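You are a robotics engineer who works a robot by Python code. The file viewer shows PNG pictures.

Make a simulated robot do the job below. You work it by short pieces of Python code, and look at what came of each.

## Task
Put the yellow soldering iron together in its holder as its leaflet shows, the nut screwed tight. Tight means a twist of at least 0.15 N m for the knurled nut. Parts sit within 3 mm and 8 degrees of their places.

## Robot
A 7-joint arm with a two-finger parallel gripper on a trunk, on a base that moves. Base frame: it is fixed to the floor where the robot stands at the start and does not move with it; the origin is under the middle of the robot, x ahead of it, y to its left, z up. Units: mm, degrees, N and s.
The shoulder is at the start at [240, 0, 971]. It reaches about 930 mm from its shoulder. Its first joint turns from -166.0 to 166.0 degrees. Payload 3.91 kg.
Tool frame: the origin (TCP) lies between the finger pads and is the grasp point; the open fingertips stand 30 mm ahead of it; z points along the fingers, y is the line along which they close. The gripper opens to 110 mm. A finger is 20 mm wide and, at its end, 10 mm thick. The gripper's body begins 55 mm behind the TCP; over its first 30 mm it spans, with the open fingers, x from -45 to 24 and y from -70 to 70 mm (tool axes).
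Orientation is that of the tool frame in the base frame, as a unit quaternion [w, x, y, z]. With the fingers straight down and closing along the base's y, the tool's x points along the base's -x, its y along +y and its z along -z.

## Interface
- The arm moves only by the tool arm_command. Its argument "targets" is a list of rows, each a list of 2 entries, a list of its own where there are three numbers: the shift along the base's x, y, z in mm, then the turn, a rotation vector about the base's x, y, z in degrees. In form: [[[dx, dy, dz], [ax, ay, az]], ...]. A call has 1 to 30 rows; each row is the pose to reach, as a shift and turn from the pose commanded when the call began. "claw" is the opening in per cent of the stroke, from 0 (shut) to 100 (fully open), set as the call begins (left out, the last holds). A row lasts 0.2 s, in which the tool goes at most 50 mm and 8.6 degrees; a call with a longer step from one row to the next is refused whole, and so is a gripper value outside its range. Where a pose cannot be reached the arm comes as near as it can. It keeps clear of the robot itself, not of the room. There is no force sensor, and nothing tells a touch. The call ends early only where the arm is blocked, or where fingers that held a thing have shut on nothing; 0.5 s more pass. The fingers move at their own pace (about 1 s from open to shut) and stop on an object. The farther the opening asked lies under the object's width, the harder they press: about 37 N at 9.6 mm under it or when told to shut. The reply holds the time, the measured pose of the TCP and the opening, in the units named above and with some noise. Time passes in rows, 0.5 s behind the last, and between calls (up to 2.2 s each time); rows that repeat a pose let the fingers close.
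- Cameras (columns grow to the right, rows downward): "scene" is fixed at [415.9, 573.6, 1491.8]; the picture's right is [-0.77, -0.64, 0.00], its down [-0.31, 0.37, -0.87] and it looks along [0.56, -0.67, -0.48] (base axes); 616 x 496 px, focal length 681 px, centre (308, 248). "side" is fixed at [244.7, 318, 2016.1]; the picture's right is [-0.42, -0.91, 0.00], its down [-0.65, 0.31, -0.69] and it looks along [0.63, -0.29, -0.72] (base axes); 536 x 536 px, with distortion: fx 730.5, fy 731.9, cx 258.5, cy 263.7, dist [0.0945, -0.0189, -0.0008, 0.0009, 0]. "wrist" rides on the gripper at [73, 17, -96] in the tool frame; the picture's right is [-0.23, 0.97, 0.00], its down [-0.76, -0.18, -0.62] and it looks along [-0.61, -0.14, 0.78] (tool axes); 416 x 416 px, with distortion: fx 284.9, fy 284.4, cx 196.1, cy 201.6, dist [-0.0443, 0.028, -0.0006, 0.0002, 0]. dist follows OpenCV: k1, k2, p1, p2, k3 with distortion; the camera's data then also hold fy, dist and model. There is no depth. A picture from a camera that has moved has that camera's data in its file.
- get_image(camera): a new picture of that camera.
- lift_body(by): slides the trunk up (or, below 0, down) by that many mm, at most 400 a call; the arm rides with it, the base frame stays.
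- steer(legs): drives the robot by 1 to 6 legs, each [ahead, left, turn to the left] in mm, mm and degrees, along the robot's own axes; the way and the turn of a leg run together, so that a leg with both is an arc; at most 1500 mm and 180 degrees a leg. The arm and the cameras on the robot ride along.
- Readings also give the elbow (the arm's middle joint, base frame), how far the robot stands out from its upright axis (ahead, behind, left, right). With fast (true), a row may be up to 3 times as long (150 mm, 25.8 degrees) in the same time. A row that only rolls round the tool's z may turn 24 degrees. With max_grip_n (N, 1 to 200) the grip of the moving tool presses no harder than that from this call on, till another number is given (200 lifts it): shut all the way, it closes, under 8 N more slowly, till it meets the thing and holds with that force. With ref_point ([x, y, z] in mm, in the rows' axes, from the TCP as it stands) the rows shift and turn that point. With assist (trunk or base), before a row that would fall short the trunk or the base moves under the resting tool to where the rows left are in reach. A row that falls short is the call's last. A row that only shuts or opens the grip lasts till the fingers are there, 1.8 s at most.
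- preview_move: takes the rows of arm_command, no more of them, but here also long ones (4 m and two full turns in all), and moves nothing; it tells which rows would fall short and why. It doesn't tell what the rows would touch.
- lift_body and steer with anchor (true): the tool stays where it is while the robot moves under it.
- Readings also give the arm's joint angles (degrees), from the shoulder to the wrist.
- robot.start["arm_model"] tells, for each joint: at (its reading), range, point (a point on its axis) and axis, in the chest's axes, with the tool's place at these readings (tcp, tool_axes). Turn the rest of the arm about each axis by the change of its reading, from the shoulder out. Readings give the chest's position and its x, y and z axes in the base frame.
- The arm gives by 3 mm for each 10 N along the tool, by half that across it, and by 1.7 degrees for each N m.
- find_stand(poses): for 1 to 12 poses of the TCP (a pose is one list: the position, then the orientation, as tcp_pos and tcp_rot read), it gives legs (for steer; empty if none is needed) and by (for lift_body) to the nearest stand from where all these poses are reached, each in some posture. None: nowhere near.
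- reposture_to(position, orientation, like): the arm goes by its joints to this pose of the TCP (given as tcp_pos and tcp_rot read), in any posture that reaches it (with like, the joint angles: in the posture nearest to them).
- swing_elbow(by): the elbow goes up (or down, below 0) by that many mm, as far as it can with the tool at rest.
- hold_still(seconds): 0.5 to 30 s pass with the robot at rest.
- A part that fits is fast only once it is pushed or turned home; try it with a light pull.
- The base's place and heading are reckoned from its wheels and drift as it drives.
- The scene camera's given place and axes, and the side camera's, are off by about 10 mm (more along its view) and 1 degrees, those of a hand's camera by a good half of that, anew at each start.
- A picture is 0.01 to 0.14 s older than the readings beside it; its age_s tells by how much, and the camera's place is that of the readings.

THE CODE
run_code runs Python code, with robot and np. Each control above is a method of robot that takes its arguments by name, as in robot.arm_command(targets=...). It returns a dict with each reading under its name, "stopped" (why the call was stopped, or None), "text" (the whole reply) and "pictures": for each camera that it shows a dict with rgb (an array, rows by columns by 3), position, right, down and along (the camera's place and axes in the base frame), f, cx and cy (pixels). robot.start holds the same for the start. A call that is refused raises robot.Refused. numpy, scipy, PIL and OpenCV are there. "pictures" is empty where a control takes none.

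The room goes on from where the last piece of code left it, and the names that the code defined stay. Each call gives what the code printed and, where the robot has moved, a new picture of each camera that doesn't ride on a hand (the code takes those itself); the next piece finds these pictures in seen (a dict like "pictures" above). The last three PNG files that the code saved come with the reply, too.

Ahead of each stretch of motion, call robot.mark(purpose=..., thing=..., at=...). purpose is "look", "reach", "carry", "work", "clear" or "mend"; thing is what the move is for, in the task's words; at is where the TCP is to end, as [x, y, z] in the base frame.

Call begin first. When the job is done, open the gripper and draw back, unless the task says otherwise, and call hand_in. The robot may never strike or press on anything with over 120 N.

Request:
begin()

```text
The code runs in /workdir/runs/start0.
time_s: 0.0
tcp_pos: [529.0, 169.1, 1160.3]
tcp_rot: [0.001, 0.0, 1.0, 0.001]
grip_width: 109.7
joint angles: [35.6, 123.6, -50.5, 99.9, -45.3, 115.2, -92.7]
elbow: [489.7, -148.1, 1190.9]
trunk travel left (down, up): [-486.0, 197.0]
robot x, y, heading: [1.0, -0.4, -0.2]
stands out: [582.0, 340.0, 340.0, 340.0]
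chest position: [139.6, -0.3, 971.6]
chest axes: [[1.0, 0.0, 0.0], [0.0, 1.0, 0.0], [0.0, 0.0, 1.0]]
at 0 s; pictures: scene, side
```

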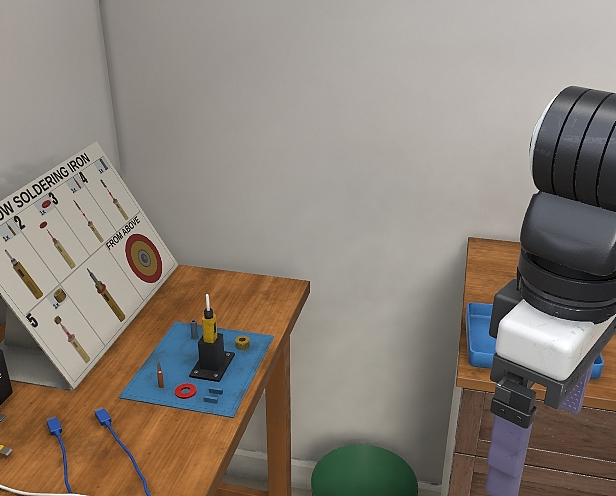

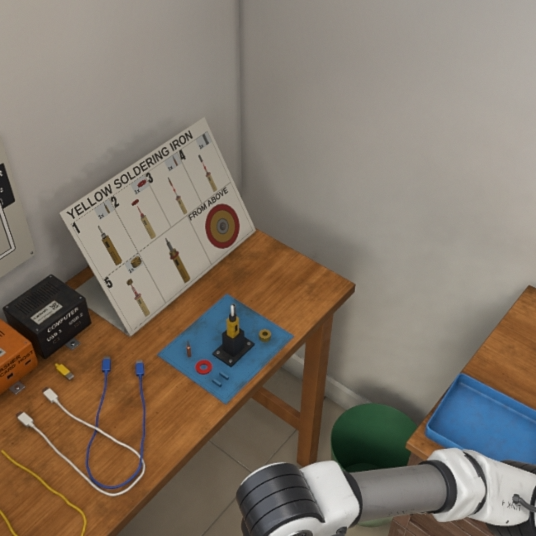

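```python
from PIL import Image
import cv2, json
print(robot.start.keys())
print(robot.start['text'])
print(robot.start['arm_model'])
P0=robot.start['pictures']
for k,v in P0.items():
    print(k,{a:b for a,b in v.items() if a!='rgb'})
def crop(p,box,s,name):
    im=Image.fromarray(p['rgb'] if isinstance(p,dict) else p).crop(box)
    im=im.resize((int(im.width*s),int(im.height*s)),Image.LANCZOS); im.save(name)
crop(P0['scene'],(0,130,200,400),4,'a.png')
crop(P0['side'],(50,105,270,345),4.5,'b.png')
crop(P0['scene'],(110,280,290,430),6,'c.png')
```

```text
dict_keys(['stopped', 'text', 'time_s', 'tcp_pos', 'tcp_rot', 'grip_width', 'joint angles', 'elbow', 'trunk travel left (down, up)', 'robot x, y, heading', 'stands out', 'chest position', 'chest axes', 'pictures', 'arm_model'])
time_s: 0.0
tcp_pos: [529.0, 169.1, 1160.3]
tcp_rot: [0.001, 0.0, 1.0, 0.001]
grip_width: 109.7
joint angles: [35.6, 123.6, -50.5, 99.9, -45.3, 115.2, -92.7]
elbow: [489.7, -148.1, 1190.9]
trunk travel left (down, up): [-486.0, 197.0]
robot x, y, heading: [1.0, -0.4, -0.2]
stands out: [582.0, 340.0, 340.0, 340.0]
chest position: [139.6, -0.3, 971.6]
chest axes: [[1.0, 0.0, 0.0], [0.0, 1.0, 0.0], [0.0, 0.0, 1.0]]
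{'at': [35.57, 123.63, -50.47, 99.95, -45.31, 115.16, -92.7], 'range': [[-164.0, 164.0], [-66.0, 124.0], [-147.0, 147.0], [2.0, 147.0], [-164.0, 164.0], [-115.0, 115.0], [-172.0, 172.0]], 'point': [[100.0, 0.0, 100.0], [100.0, 0.0, 0.0], [173.1, -52.3, 59.8], [349.5, -145.0, 218.1], [378.9, -52.6, 289.7], [389.3, 168.6, 394.0], [389.4, 168.6, 324.0]], 'axis': [[0.0, 0.0, -1.0], [-0.5817, -0.8134, 0.0], [0.6773, -0.4843, 0.5539], [-0.7177, -0.2693, 0.6422], [0.0424, 0.9036, 0.4263], [-0.9989, 0.0475, -0.0013], [0.0014, 0.0012, -1.0]], 'slides': [False, False, False, False, False, False, False], 'tcp': [389.6, 168.8, 189.0], 'tool_axes': [[-1.0, 0.0005, -0.0014], [0.0005, 1.0, 0.0012], [0.0014, 0.0012, -1.0]]}
scene {'position': array([ 415.9,  573.6, 1491.8]), 'right': array([-0.7684, -0.64  ,  0.    ]), 'down': array([-0.3099,  0.3721, -0.8749]), 'along': array([ 0.5599, -0.6723, -0.4843]), 'f': 681.4, 'cx': 308.0, 'cy': 248.0, 'age_s': 0.048}
wrist {'position': array([ 457. ,  186.3, 1255.2]), 'right': array([2.273e-01, 9.738e-01, 9.000e-04]), 'down': array([ 0.7608, -0.1781,  0.6241]), 'along': array([ 0.6079, -0.1412, -0.7813]), 'f': 284.9, 'cx': 196.1, 'cy': 201.6, 'fy': 284.4, 'dist': array([-0.0443,  0.028 , -0.0006,  0.0002,  0.    ]), 'model': 'radial', 'age_s': 0.023}
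side {'position': array([ 244.7,  318. , 2016.1]), 'right': array([-0.4231, -0.9061,  0.    ]), 'down': array([-0.6535,  0.3052, -0.6926]), 'along': array([ 0.6276, -0.2931, -0.7213]), 'f': 730.5, 'cx': 258.5, 'cy': 263.7, 'fy': 731.9, 'dist': array([ 0.0945, -0.0189, -0.0008,  0.0009,  0.    ]), 'model': 'radial', 'age_s': 0.084}
at 0 s; pictures: a.png, b.png, c.png
```

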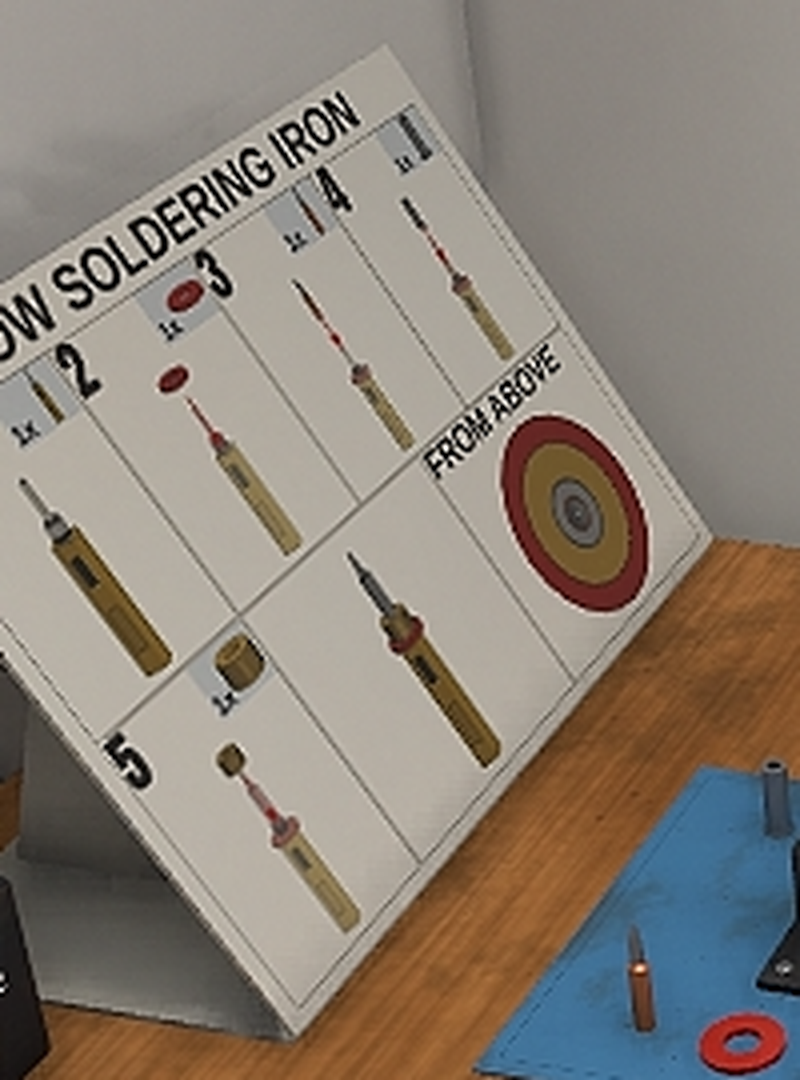

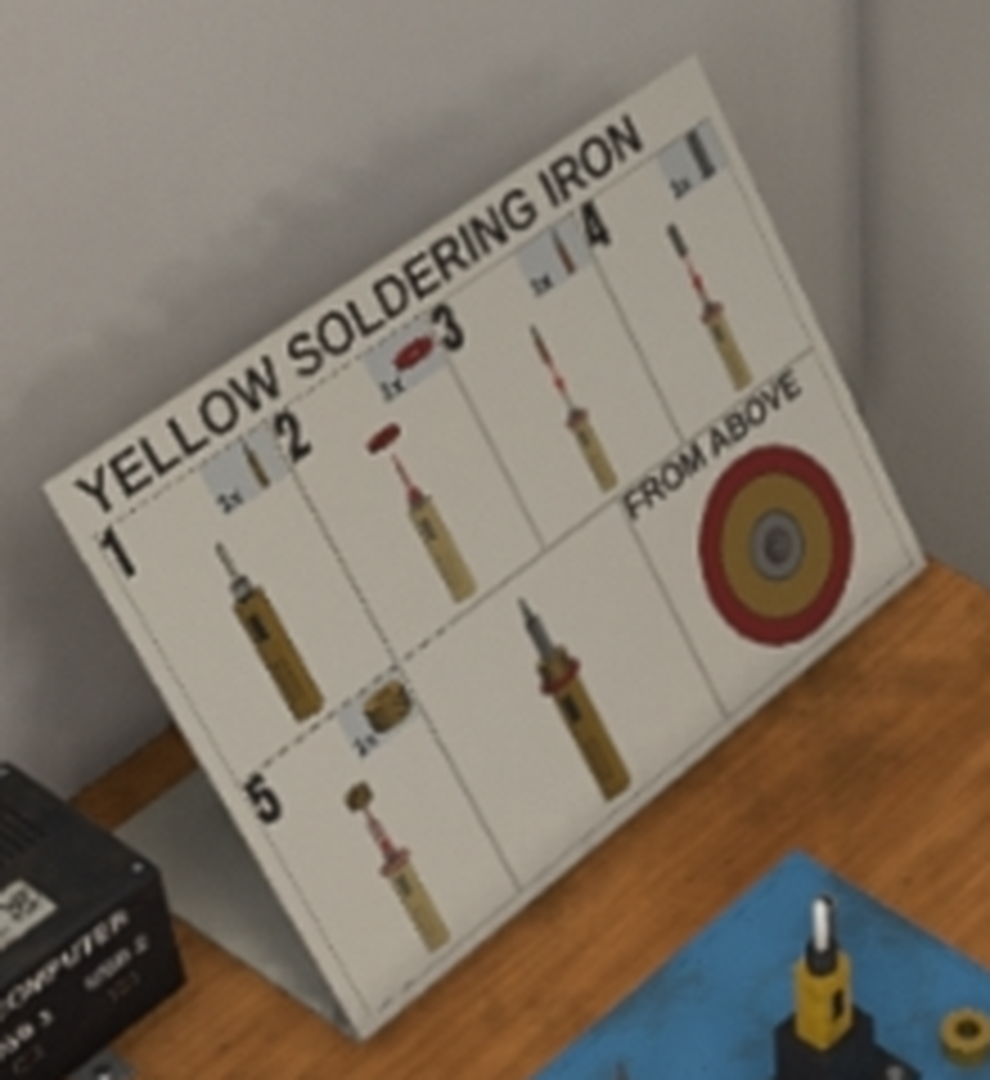

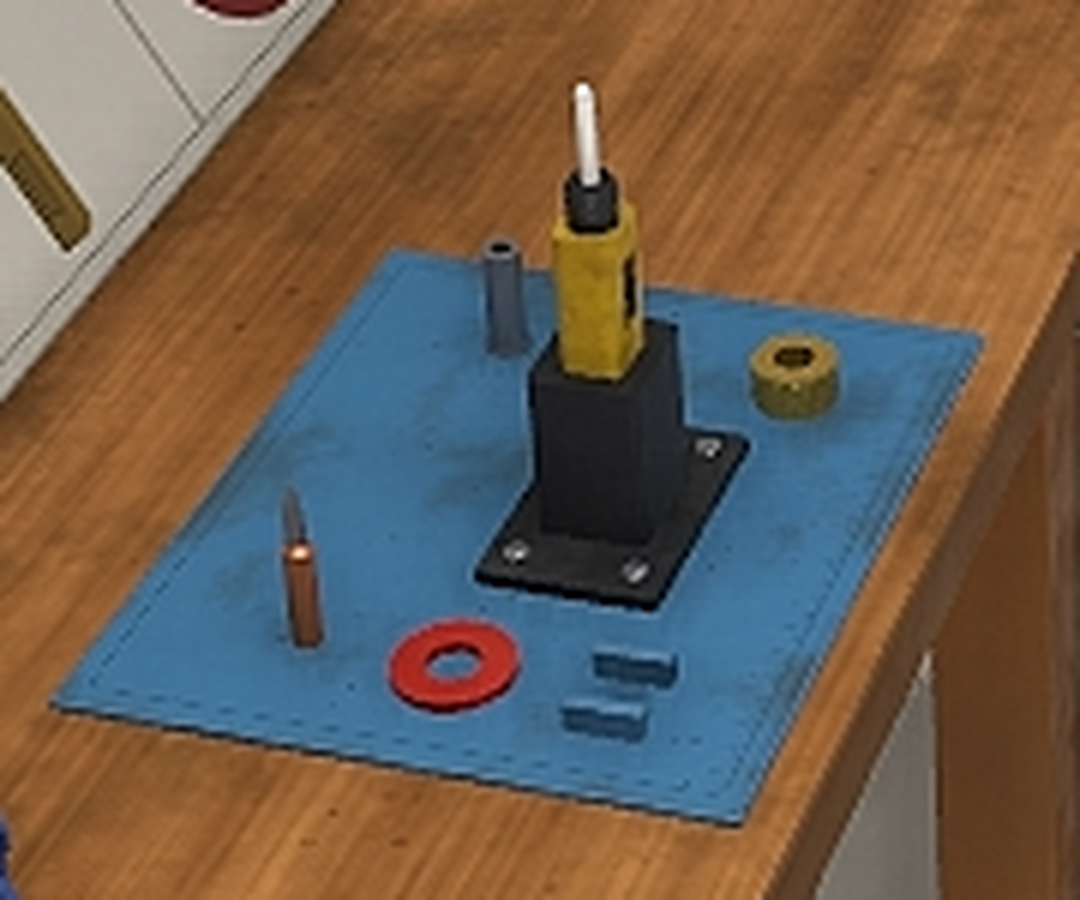

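```python
def avg(cam,n=8):
    ims=[];p=None
    for i in range(n):
        r=robot.get_image(camera=cam); p=r['pictures'][cam]; ims.append(p['rgb'].astype(float))
    p=dict(p); p['rgb']=np.clip(np.mean(ims,0),0,255).astype(np.uint8); p['float']=np.mean(ims,0)
    return p
S0=avg('scene');D0=avg('side');W0=avg('wrist',4)
print(robot.get_image(camera='wrist')['text'])
crop(S0,(140,280,270,420),8,'a.png')
crop(D0,(170,290,290,400),9,'b.png')
crop(W0,(0,0,416,416),2.5,'c.png')
```

```text
taken
at 0 s; pictures: a.png, b.png, c.png
```

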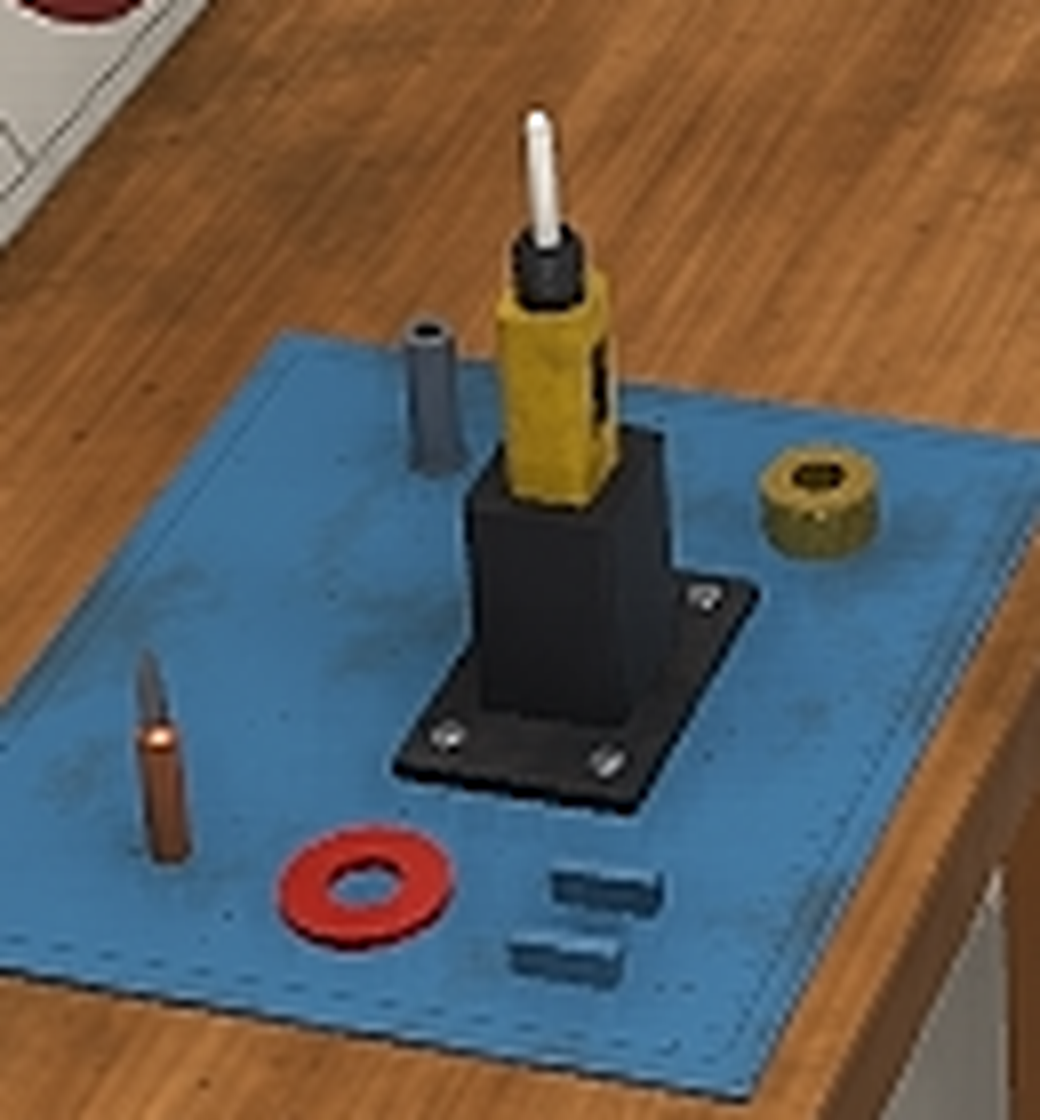

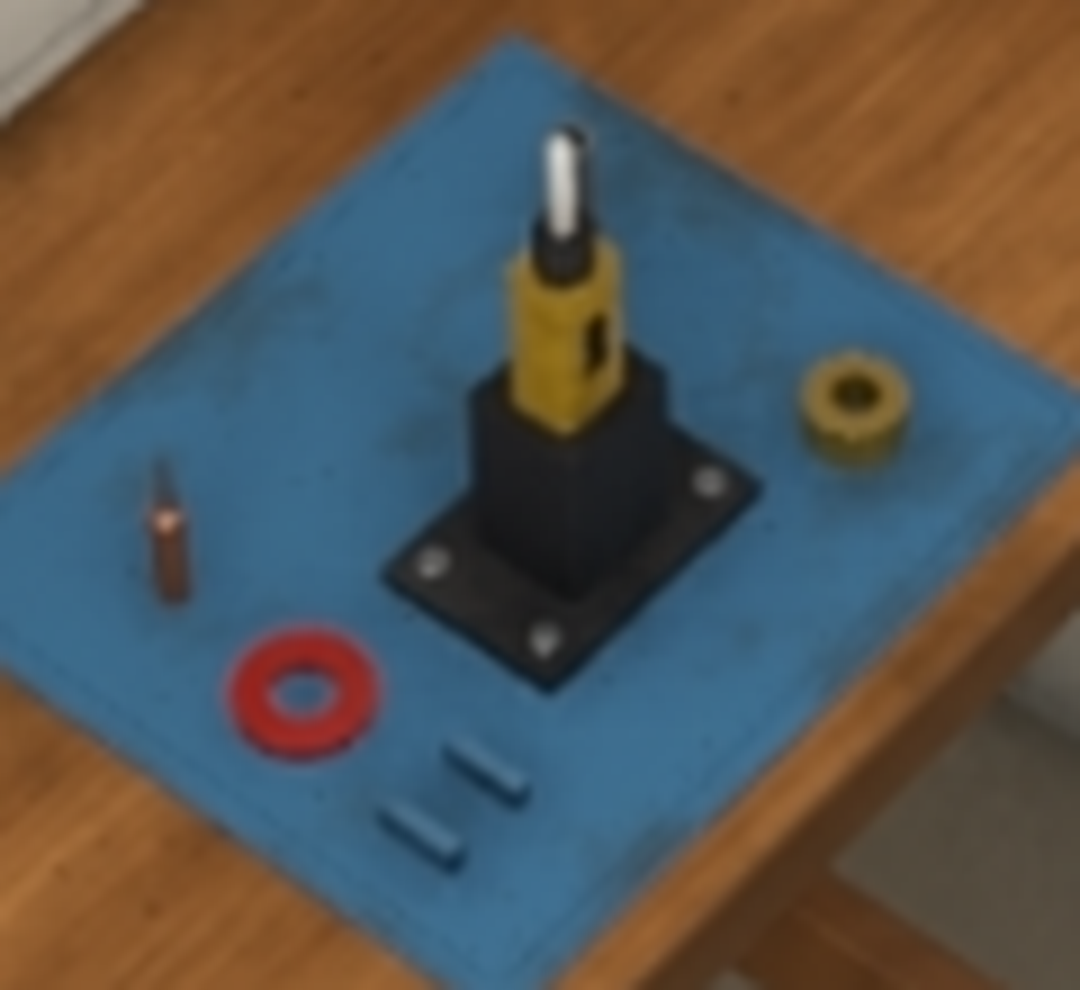

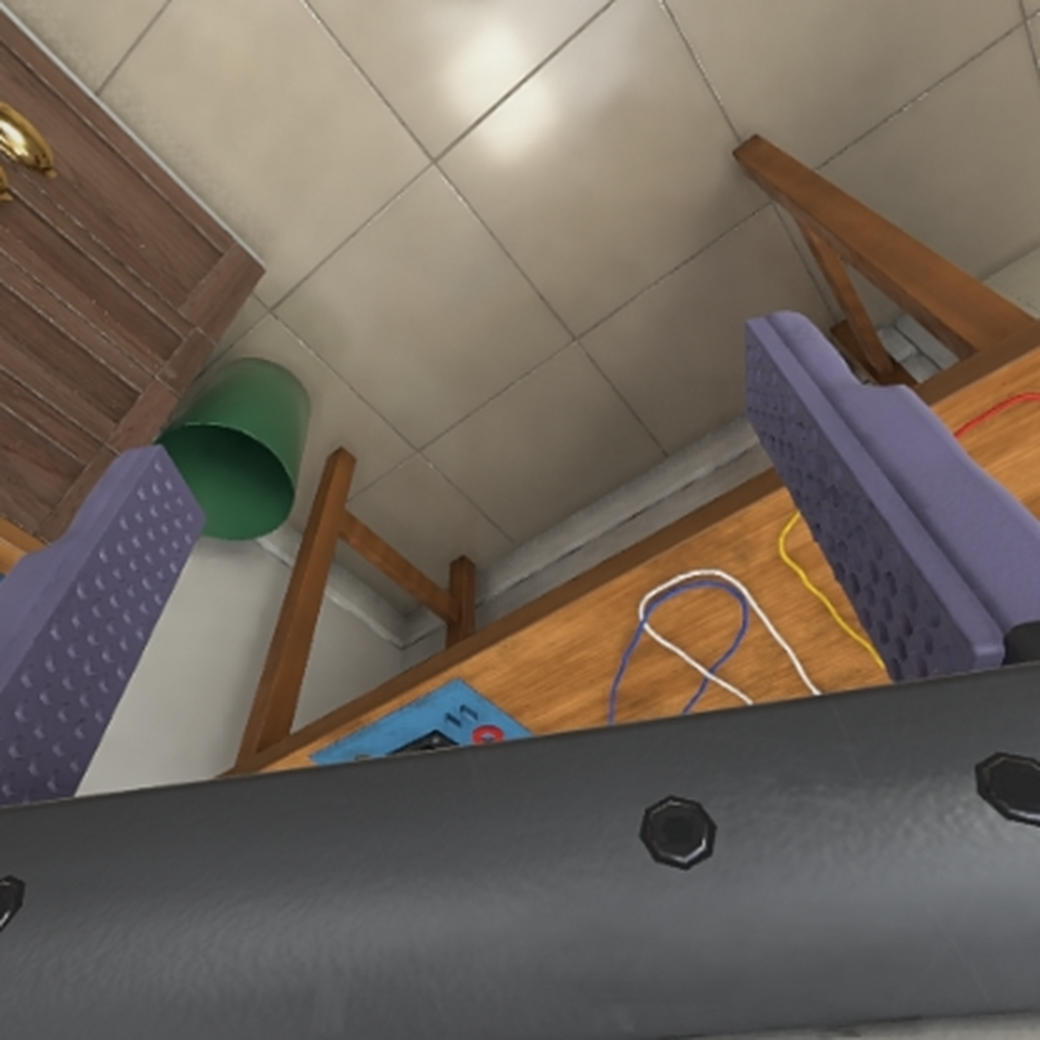

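```python
from scipy.spatial.transform import Rotation as Rot
from scipy.optimize import least_squares
def KD(p):
    K=np.array([[p['f'],0,p['cx']],[0,p.get('fy',p['f']),p['cy']],[0,0,1.]])
    return K,np.array(p.get('dist',np.zeros(5)),float)
def camR(p):
    M=np.array([p['right'],p['down'],p['along']],float).T
    u,s,vt=np.linalg.svd(M); return u@vt
def ray(p,uv):
    K,D=KD(p)
    x=cv2.undistortPoints(np.array([[uv]],float),K,D)[0,0]
    d=camR(p)@np.array([x[0],x[1],1.]); return np.array(p['position'],float),d/np.linalg.norm(d)
def proj(p,X):
    K,D=KD(p); X=np.atleast_2d(X).astype(float)
    Xc=(X-p['position'])@camR(p)
    return cv2.projectPoints(Xc,np.zeros(3),np.zeros(3),K,D)[0][:,0]
def tri(obs):
    A=np.zeros((3,3));b=np.zeros(3)
    rs=[ray(p,uv) for p,uv in obs]
    for o,d in rs:
        M=np.eye(3)-np.outer(d,d);A+=M;b+=M@o
    X=np.linalg.solve(A,b)
    return X,[float(np.linalg.norm(np.cross(X-o,d))) for o,d in rs]
def onz(p,uv,z):
    o,d=ray(p,uv);return o+d*(z-o[2])/d[2]
np.set_printoptions(precision=2,suppress=True,linewidth=150)
sa=lambda x,y:(140+x/8-.5,280+y/8-.5); sb=lambda x,y:(170+x/9-.5,290+y/9-.5)
pts={'heater':((538,115),(560,135)),'nuttop':((820,477),(855,395)),'ring':((366,880),(303,688)),'tiptop':((147,650),(162,458)),'tipbase':((172,855),(175,595)),
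'screw1':((447,736),(431,563)),'screw2':((607,762),(545,640)),'screw3':((704,597),(709,482)),'matfar':((285,331),(514,32))}
for k,(a,b) in pts.items():
    print(k,*tri([(S0,sa(*a)),(D0,sb(*b))]))
for k,(a,b) in {'tablecorner':((309.5,280),(354.5,285)),'matL':((118.5,397.5),(158.5,354)),'matN':((234,417),(225.5,404)),'matR':((274,336),(294,336)),'leafL':((73,389),(130,335)),'leafR':((178,264),(256,230)),'leafTop':((96,141),(204,117)),'cab1':((468,237),(530,286)),'cab2':((457,377),(406,443))}.items():
    print(k,*tri([(S0,a),(D0,b)]))
```

```text
heater [1147.43  -43.92  884.32] [0.7376012929162101, 0.7376012929165915]
nuttop [1149.01 -119.11  748.75] [0.3321949101868425, 0.3321949101868812]
ring [1128.63   34.71  743.66] [0.4251030749202227, 0.42510307492014554]
tiptop [1170.58   50.79  791.64] [0.0933295308483246, 0.09332953084809784]
tipbase [1171.37   51.02  737.55] [0.2531901830038341, 0.2531901830037357]
screw1 [1149.15   -6.44  744.63] [0.12209202277150624, 0.12209202277122999]
screw2 [1116.54  -22.15  744.87] [0.19734011668714077, 0.1973401166873259]
screw3 [1145.16  -78.09  741.14] [0.41326497951836133, 0.41326497951831875]
matfar [1309.61  -96.73  728.83] [0.2592779125087557, 0.25927791250917975]
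tablecorner [1208.25 -383.57  725.4 ] [0.5885189469956013, 0.5885189469955019]
matL [1210.85  108.    729.06] [0.7485993502381584, 0.7485993502380018]
matN [1021.74   28.63  743.16] [0.8993591570323755, 0.8993591570323676]
matR [1128.22 -181.96  729.91] [0.1814711591427611, 0.18147115914236445]
leafL [1280.57  148.16  735.98] [0.3129110033077159, 0.3129110033073793]
leafR [1483.07 -253.01  721.11] [0.23243240403625942, 0.23243240403649226]
leafTop [1621.8  -182.31  998.58] [0.37317235782956654, 0.37317235782924657]
cab1 [1020.3  -734.18  749.06] [2.4760458986970253, 2.476045898697129]
cab2 [ 779.5  -237.92  780.53] [0.964309174837857, 0.9643091748378367]
at 0 s; pictures: none, as the robot has not moved
```

```python
print('sleeve',onz(S0,sa(437,462),733))
def Rdown(psi): return Rot.from_euler('z',psi,degrees=True).as_matrix()@np.diag([-1.,1,-1])
def quat(R):
    q=Rot.from_matrix(R).as_quat(); return [float(q[3]),float(q[0]),float(q[1]),float(q[2])]
def q2R(q): return Rot.from_quat([q[1],q[2],q[3],q[0]]).as_matrix()
poses=[[1128,35,768]+quat(Rdown(50)),[1147,-44,960]+quat(Rdown(50)),[1262,-90,785]+quat(Rdown(50)),[1149,-119,770]+quat(Rdown(92)),[1147,-44,880]+quat(Rdown(-90))]
r=robot.find_stand(poses=poses);print(r['text'])
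AM=robot.start['arm_model']
def FK(q,allpts=False):
    T=np.eye(4);pts=[]
    for i in range(7):
        a=np.array(AM['axis'][i]);a=a/np.linalg.norm(a);p=np.array(AM['point'][i])
        pts.append(T[:3,:3]@p+T[:3,3])
        R=Rot.from_rotvec(a*np.radians(q[i]-AM['at'][i])).as_matrix()
        M=np.eye(4);M[:3,:3]=R;M[:3,3]=p-R@p;T=T@M
    out=T[:3,:3]@np.array(AM['tcp'])+T[:3,3],T[:3,:3]@np.array(AM['tool_axes']).T
    return (out,pts) if allpts else out
# overlay tool boxes on the scene picture
im=cv2.resize(S0['rgb'][230:496,440:616],None,fx=4,fy=4,interpolation=cv2.INTER_CUBIC)
R0=q2R(robot.start['tcp_rot']);t0=np.array(robot.start['tcp_pos'])
for z,c in((-55,(255,0,0)),(-85,(0,255,0)),(-120,(255,255,0))):
    b=np.array([[-45,-70,z],[24,-70,z],[24,70,z],[-45,70,z]])@R0.T+t0
    uv=(proj(S0,b)+.5-[440,230])*4
    cv2.polylines(im,[uv.astype(np.int32)],True,c,1)
Image.fromarray(im).save('a.png')
crop(D0,(230,260,536,536),3.5,'b.png')
for k,uv in {'cabfoot':(265/2.5,268/2.5),'leg1':(342/2.5,450/2.5),'leg2':(745/2.5,142/2.5)}.items(): print(k,onz(W0,uv,0))
```

```text
sleeve [1236.61  -80.95  733.  ]
legs: [[450.0, 75.0, 0.0]]
by: 0.0
cabfoot [ 813.18 -310.65    0.  ]
leg1 [1218.03 -314.52    0.  ]
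leg2 [796.46 531.45   0.  ]
at 0 s; pictures: scene, side, a.png, b.png
```

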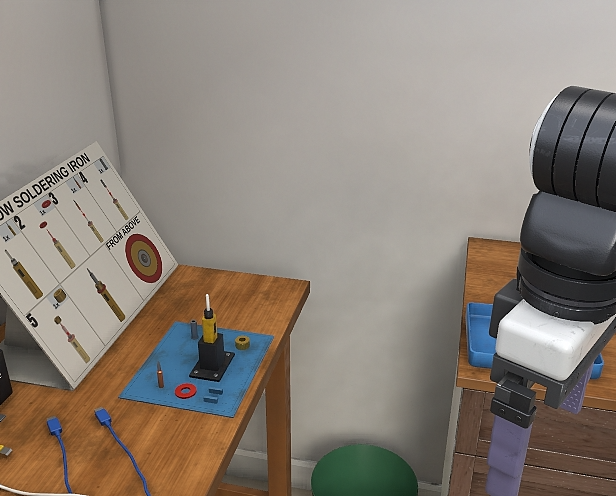

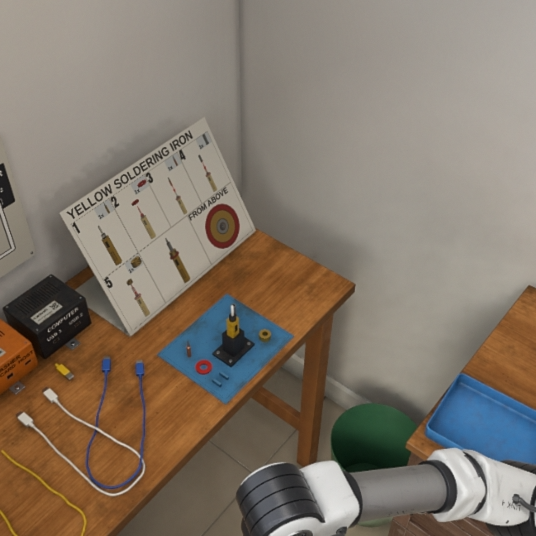

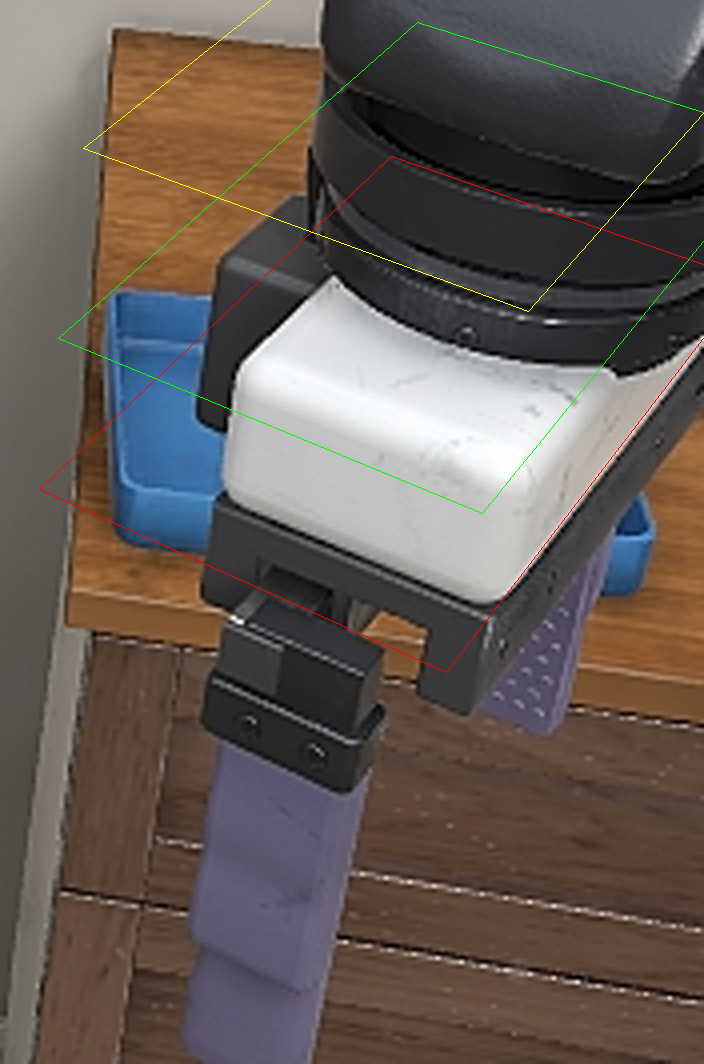

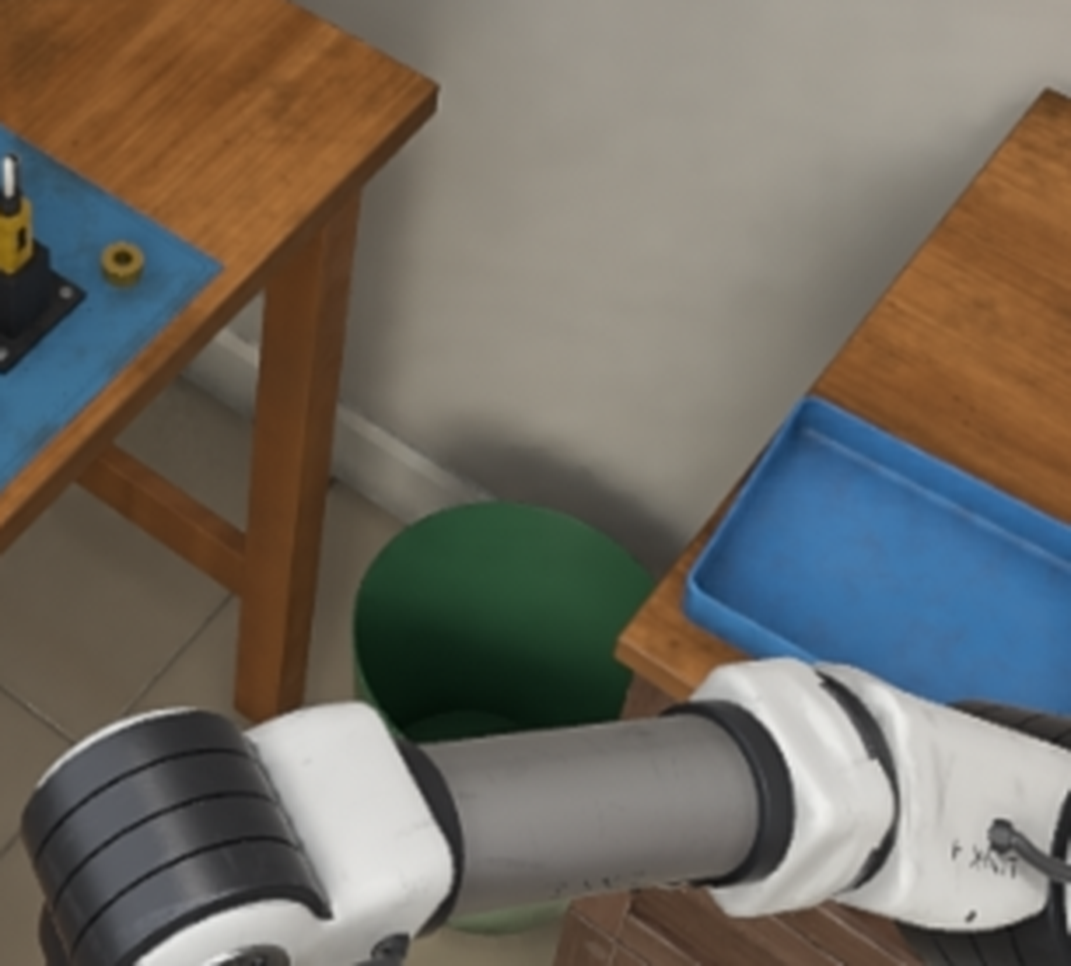

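```python
LOG=[]
def snap(name,n=6):
    """averaged wrist picture plus averaged camera pose"""
    ims=[];pos=[];Rs=[]
    for i in range(n):
        r=robot.get_image(camera='wrist'); p=r['pictures']['wrist']; ims.append(p['rgb'].astype(float)); pos.append(p['position']); Rs.append(camR(p))
    p=dict(p); p['float']=np.mean(ims,0); p['rgb']=np.clip(p['float'],0,255).astype(np.uint8)
    p['position']=np.mean(pos,0); R=Rot.from_matrix(Rs).mean().as_matrix(); p['right'],p['down'],p['along']=R.T
    p['possd']=np.std(pos,0); p['name']=name; p['keys']=list(r.keys())
    V[name]=p; return p
V={}
robot.mark(purpose='reach',thing='red ring',at=[959,284,1160])
r=robot.steer(legs=[[430,115,0]]);print(r['text']);LOG.append(r)
p=snap('w1');print(p['position'],p['possd'],p['keys'])
crop(p,(0,0,416,416),2.5,'c.png')
```

```text
time_s: 2.9
tcp_pos: [949.2, 268.9, 1158.7]
tcp_rot: [0.001, 0.006, 1.0, 0.001]
grip_width: 109.7
joint angles: [35.6, 123.6, -50.5, 100.0, -45.3, 115.2, -92.7]
elbow: [905.2, -43.5, 1190.8]
trunk travel left (down, up): [-486.0, 197.0]
robot x, y, heading: [414.4, 108.4, -0.7]
stands out: [582.0, 340.0, 340.0, 340.0]
chest position: [557.9, 106.2, 970.9]
chest axes: [[0.9999, -0.0111, -0.0003], [0.0111, 0.9999, 0.0], [0.0003, 0.0, 1.0]]
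[ 876.7  288.2 1254.3] [0. 0. 0.] ['stopped', 'text', 'taken', 'pictures']
at 3 s; pictures: scene, side, c.png
```

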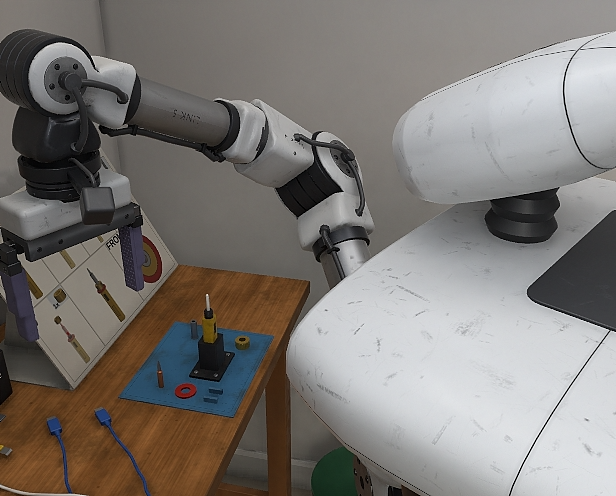

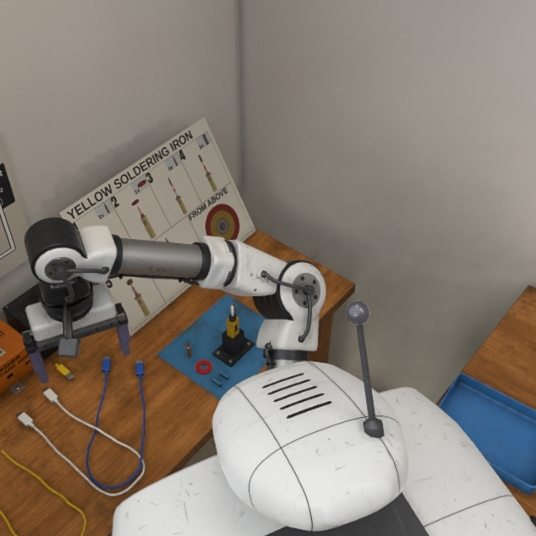

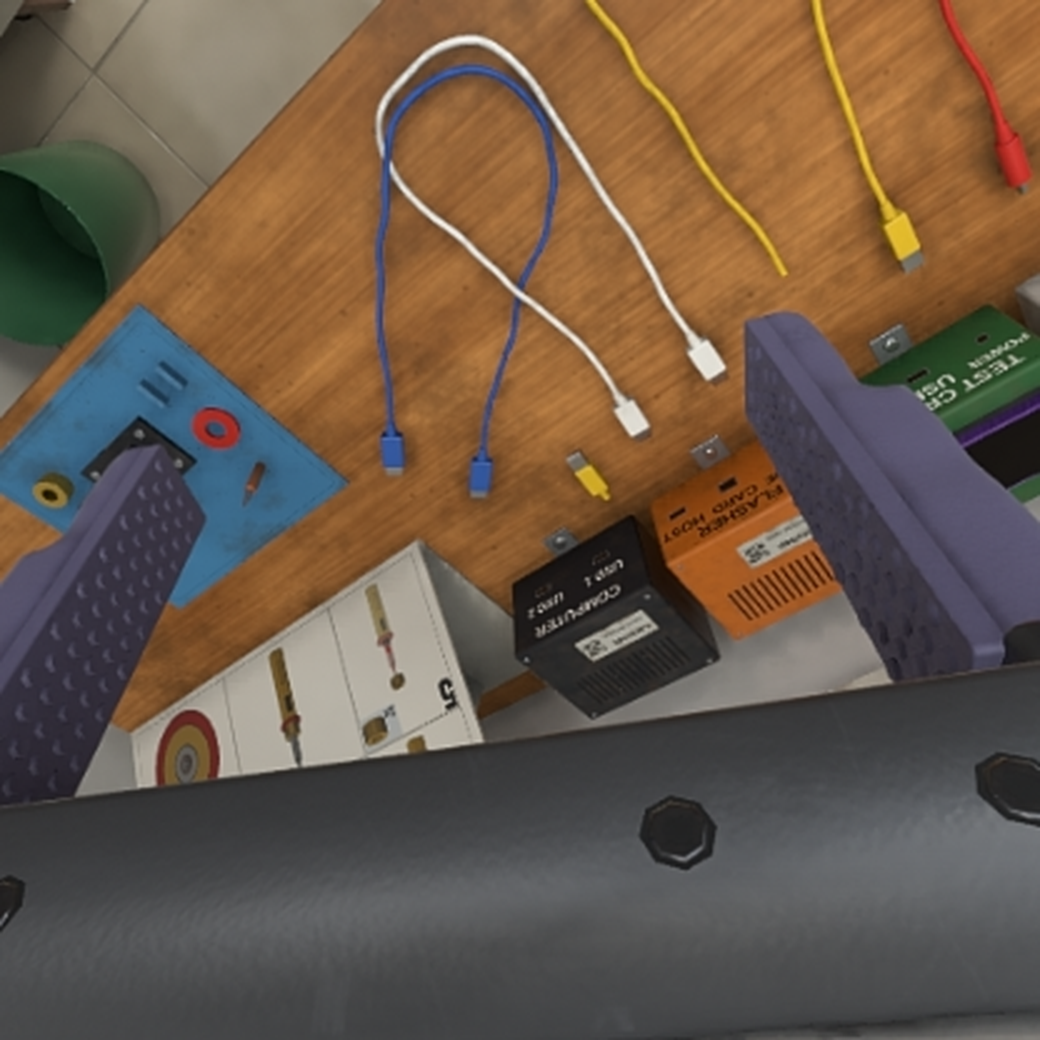

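```python
p=snap('w1');print(p['position'],camR(p))
# nominal hand camera mount in the tool frame
def mount(r,p):
    R=q2R(r['tcp_rot']);t=np.array(r['tcp_pos']);return R.T@(p['position']-t),R.T@camR(p)
print(mount(robot.start,P0['wrist']));print(mount(LOG[-1],p))
for k,uv in {'ring':(216,428),'nut':(51,494),'tipbase':(260,466)}.items():
    print(k,onz(p,(uv[0]/2.5-.5,uv[1]/2.5-.5),{'ring':741,'nut':752,'tipbase':738}[k]))
cur=np.array(LOG[-1]['tcp_pos'])
for tgt,psi in (([1060,70,1000],20),([1128,35,770],50),([1147,-44,960],50),([1237,-81,790],50),([1149,-119,770],95)):
    r=robot.preview_move(targets=[[list(map(float,np.array(tgt)-cur)),[0,0,psi]]]);print(r['text'])
```

```text
[ 876.7  288.2 1254.3] [[ 0.24  0.76  0.61]
 [ 0.97 -0.19 -0.15]
 [ 0.    0.62 -0.78]]
(array([ 71.81,  17.39, -95.01]), array([[-0.23, -0.76, -0.61],
       [ 0.97, -0.18, -0.14],
       [ 0.  , -0.62,  0.78]]))
(array([ 72.54,  18.62, -95.71]), array([[-0.23, -0.76, -0.61],
       [ 0.97, -0.18, -0.14],
       [ 0.  , -0.62,  0.78]]))
ring [1137.15  -17.24  741.  ]
nut [1159.38 -190.08  752.  ]
tipbase [1184.81    0.53  738.  ]
every row is in reach
would fall short: row 1 (row 1: joint 7 at its end (1 is at the shoulder); short by 48.0 mm and 6.0 degrees; another posture of the arm reaches the last pose; with assist the robot looks for a place from which the rows are in reach)
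would fall short: row 1 (row 1: joint 6, 7 at its end (1 is at the shoulder); short by 87.0 mm and 11.0 degrees; another posture of the arm reaches the last pose; with assist the robot looks for a place from which the rows are in reach)
would fall short: row 1 (row 1: joint 7 at its end (1 is at the shoulder); short by 169.0 mm and 14.0 degrees; another posture of the arm reaches the last pose; with assist the robot looks for a place from which the rows are in reach)
would fall short: row 1 (row 1: joint 6, 7 at its end (1 is at the shoulder); short by 269.0 mm and 44.0 degrees; another posture of the arm reaches the last pose; with assist the robot looks for a place from which the rows are in reach)
at 3 s; pictures: scene, side
```

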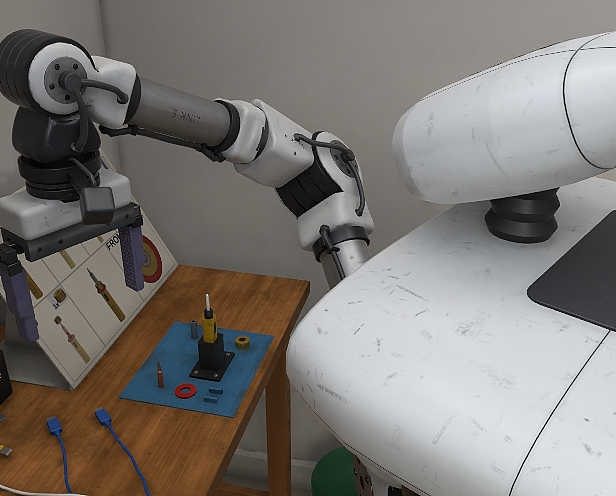

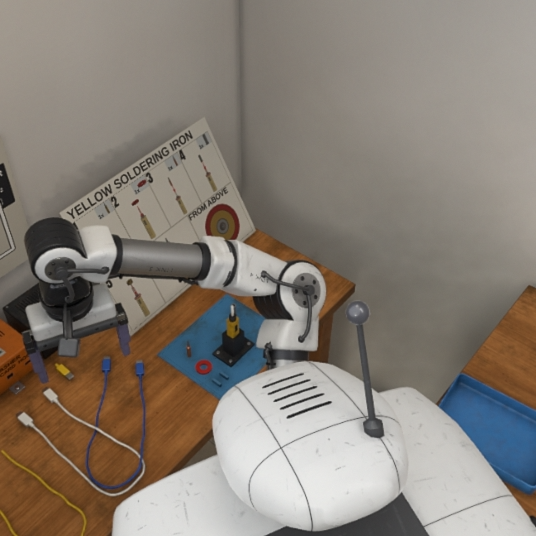

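```python
crop(V['w1'],(0,110,150,260),7,'a.png')
crop(S0,(110,310,290,430),6,'b.png')
crop(D0,(150,285,305,415),7,'c.png')
```

```text
at 3 s; pictures: a.png, b.png, c.png
```

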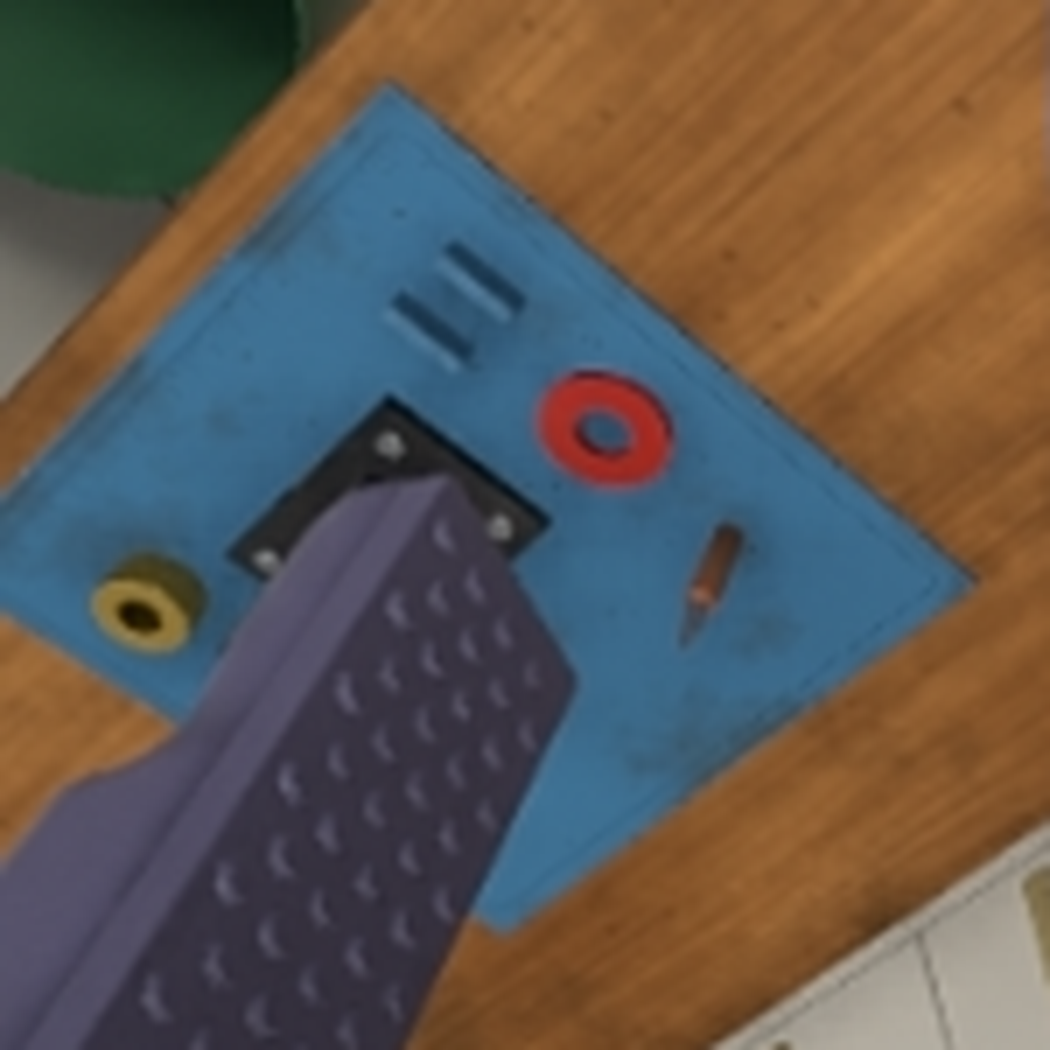

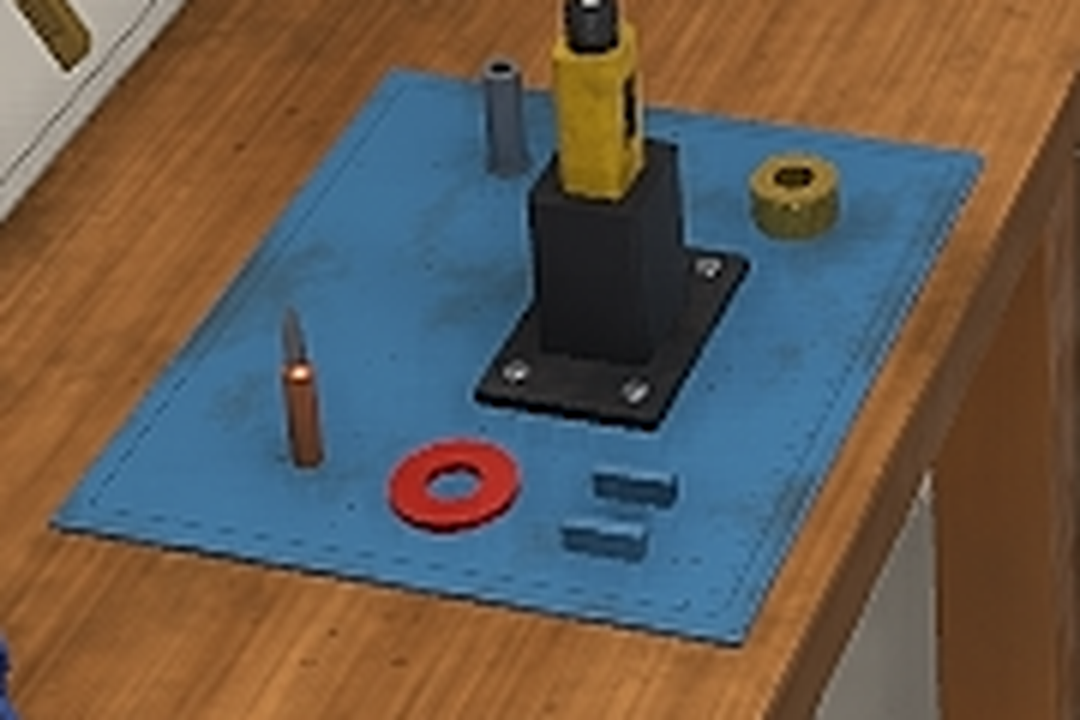

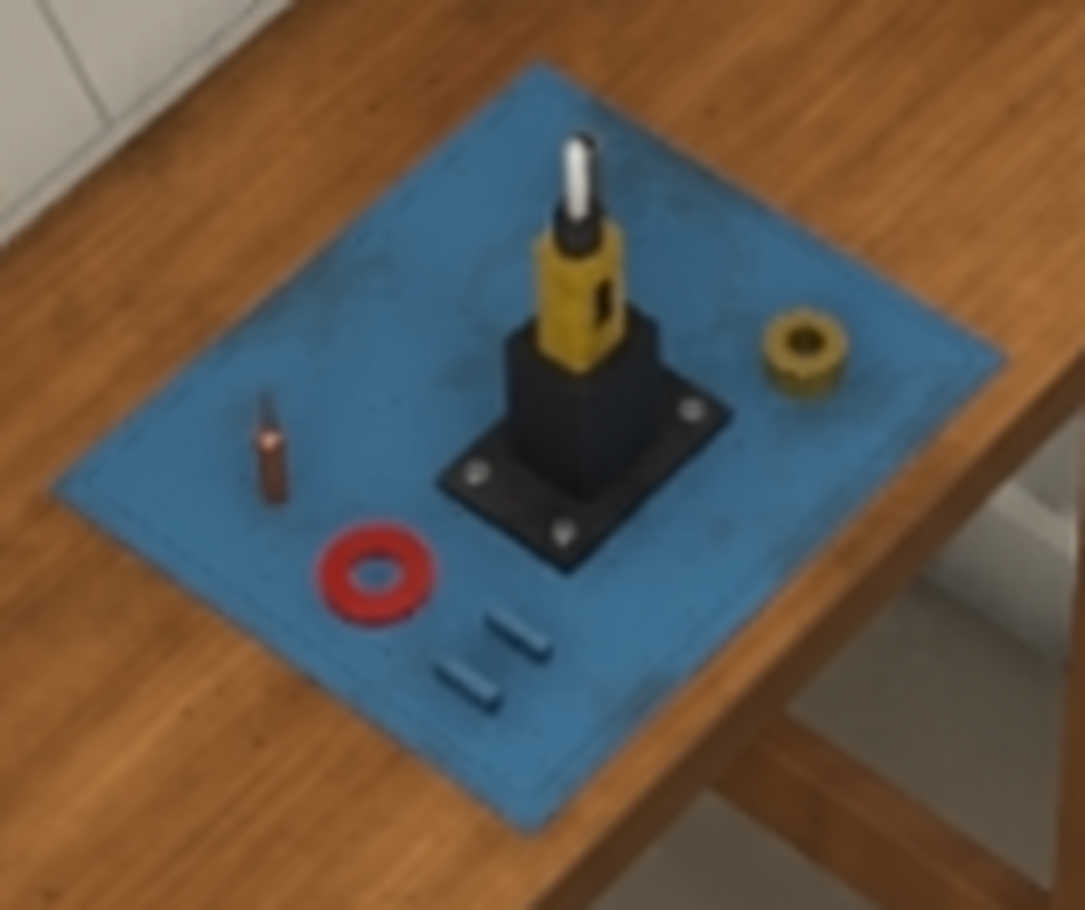

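```python
V['S']=S0;V['D']=D0
def cc(x0,y0,s): return lambda x,y:(x0+x/s-.5,y0+y/s-.5)
OBS={}
def add(view,f,d):
    for k,v in d.items(): OBS[(view,k)]=np.array(f(*v))
add('w1',cc(0,110,7),{'matN':(389,81),'matL':(977,582),'matF':(505,936),'screw1':(499,526),'screw2':(390,444),'screw3':(266,560),'ring':(605,432),'nuttop':(139,615),'tiptop':(685,647)})
add('S',cc(110,310,6),{'matN':(741,641),'matL':(50,523),'matF':(394,68),'matR':(984,156),'screw1':(515,372),'screw2':(636,391),'screw3':(708,267),'ring':(455,480),'nuttop':(794,177),'tiptop':(290,307),'sleevetop':(501,68)})
add('D',cc(150,285,7),{'matN':(530,836),'matL':(49,487),'matF':(540,58),'matR':(1009,357),'screw1':(476,472),'screw2':(564,532),'screw3':(692,409),'ring':(376,570),'nuttop':(805,342),'tiptop':(266,390)})
add('S',sa,{'heater':(538,119)});add('D',sb,{'heater':(560,141)})
add('S',lambda x,y:(x,y),{'leafL':(73,389),'leafR':(178,264)});add('D',lambda x,y:(x,y),{'leafL':(130,335),'leafR':(256,230)})
add('w1',cc(0,0,2.5),{'leafL':(418,541),'leafR':(131,732)})
def corr(p,d):
    q=dict(p);R=camR(p);R2=R@Rot.from_rotvec(np.radians(d[3:6])).as_matrix()
    q['position']=p['position']+R@d[:3];q['right'],q['down'],q['along']=R2.T;return q
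def BA(verbose=True):
    views=sorted({v for v,k in OBS});names=sorted({k for v,k in OBS if sum(1 for vv,kk in OBS if kk==k)>1})
    wv=[v for v in views if v not in('S','D')]
    X0=[tri([(V[v],OBS[(v,k)]) for v in views if (v,k) in OBS])[0] for k in names]
    x0=np.concatenate([np.zeros(18+6*len(wv)),np.ravel(X0)])
    def un(x):
        C={'S':corr(V['S'],x[0:6]),'D':corr(V['D'],x[6:12])}
        for i,v in enumerate(wv): C[v]=corr(V[v],x[12:18]+x[18+6*i:24+6*i])
        return C,dict(zip(names,x[18+6*len(wv):].reshape(-1,3)))
    def f(x):
        C,X=un(x);res=[x[0:6]/[15,15,20,1,1,1],x[6:12]/[15,15,20,1,1,1],x[12:18]/[4,4,6,.5,.5,.5]]
        for i in range(len(wv)): res.append(x[18+6*i:24+6*i]/[.3,.3,.3,.06,.06,.06])
        for v in views:
            ks=[k for k in names if (v,k) in OBS]
            res.append(((proj(C[v],np.array([X[k] for k in ks]))-np.array([OBS[(v,k)] for k in ks]))/.4).ravel())
        for g in (['matN','matL','matF','matR'],['screw1','screw2','screw3','screw4'],['leafL','leafR']):
            z=np.array([X[k][2] for k in g if k in X]);res.append((z-z.mean())/.2)
        return np.concatenate(res)
    s=least_squares(f,x0,loss='soft_l1',f_scale=2);C,X=un(s.x)
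    sd=np.sqrt(np.diag(np.linalg.inv(s.jac.T@s.jac)))
    if verbose:
        print('cost',s.cost,len(s.fun)-len(x0));print(s.x[:18].reshape(3,6));print('sd wrist',sd[12:18])
        for i,k in enumerate(names): print(k,X[k],sd[18+6*len(wv)+3*i:][:3])
    return C,X,s.x
C,X,xx=BA()
print('sleeve',onz(C['S'],sa(437,462),X['matN'][2]))
```

```text
cost 6.020505465166598 44
[[  3.11 -12.32  -3.31   1.59   0.58   0.04]
 [  0.41  -2.05   3.     0.66   0.25  -0.27]
 [  0.41  -0.71   1.01   0.32   0.44   0.25]]
sd wrist [3.86 3.86 5.92 0.37 0.41 0.41]
heater [1113.1   -38.02  950.1 ] [8.53 8.16 9.43]
leafL [1236.85  143.44  813.74] [10.85  6.4  11.87]
leafR [1420.56 -233.05  813.76] [15.01 12.66 11.87]
matF [1263.38  -88.18  812.17] [11.47  9.57 11.44]
matL [1168.36  109.3   812.18] [ 9.5   6.52 11.44]
matN [998.84  28.21 812.18] [ 7.14  7.22 11.44]
matR [1093.25 -168.23  812.17] [ 8.98 10.53 11.44]
nuttop [1113.68 -109.95  826.62] [ 9.02  9.5  11.26]
ring [1096.56   34.79  816.76] [ 8.45  7.34 11.47]
screw1 [1115.32   -4.27  819.38] [ 8.75  7.86 11.31]
screw2 [1084.66  -19.1   819.37] [ 8.33  8.02 11.31]
screw3 [1109.68  -71.21  819.37] [ 8.82  8.9  11.31]
tiptop [1136.83   50.51  861.9 ] [ 8.9   7.15 10.81]
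sleeve [1197.08  -74.81  812.18]
at 3 s; pictures: none, as the robot has not moved
```

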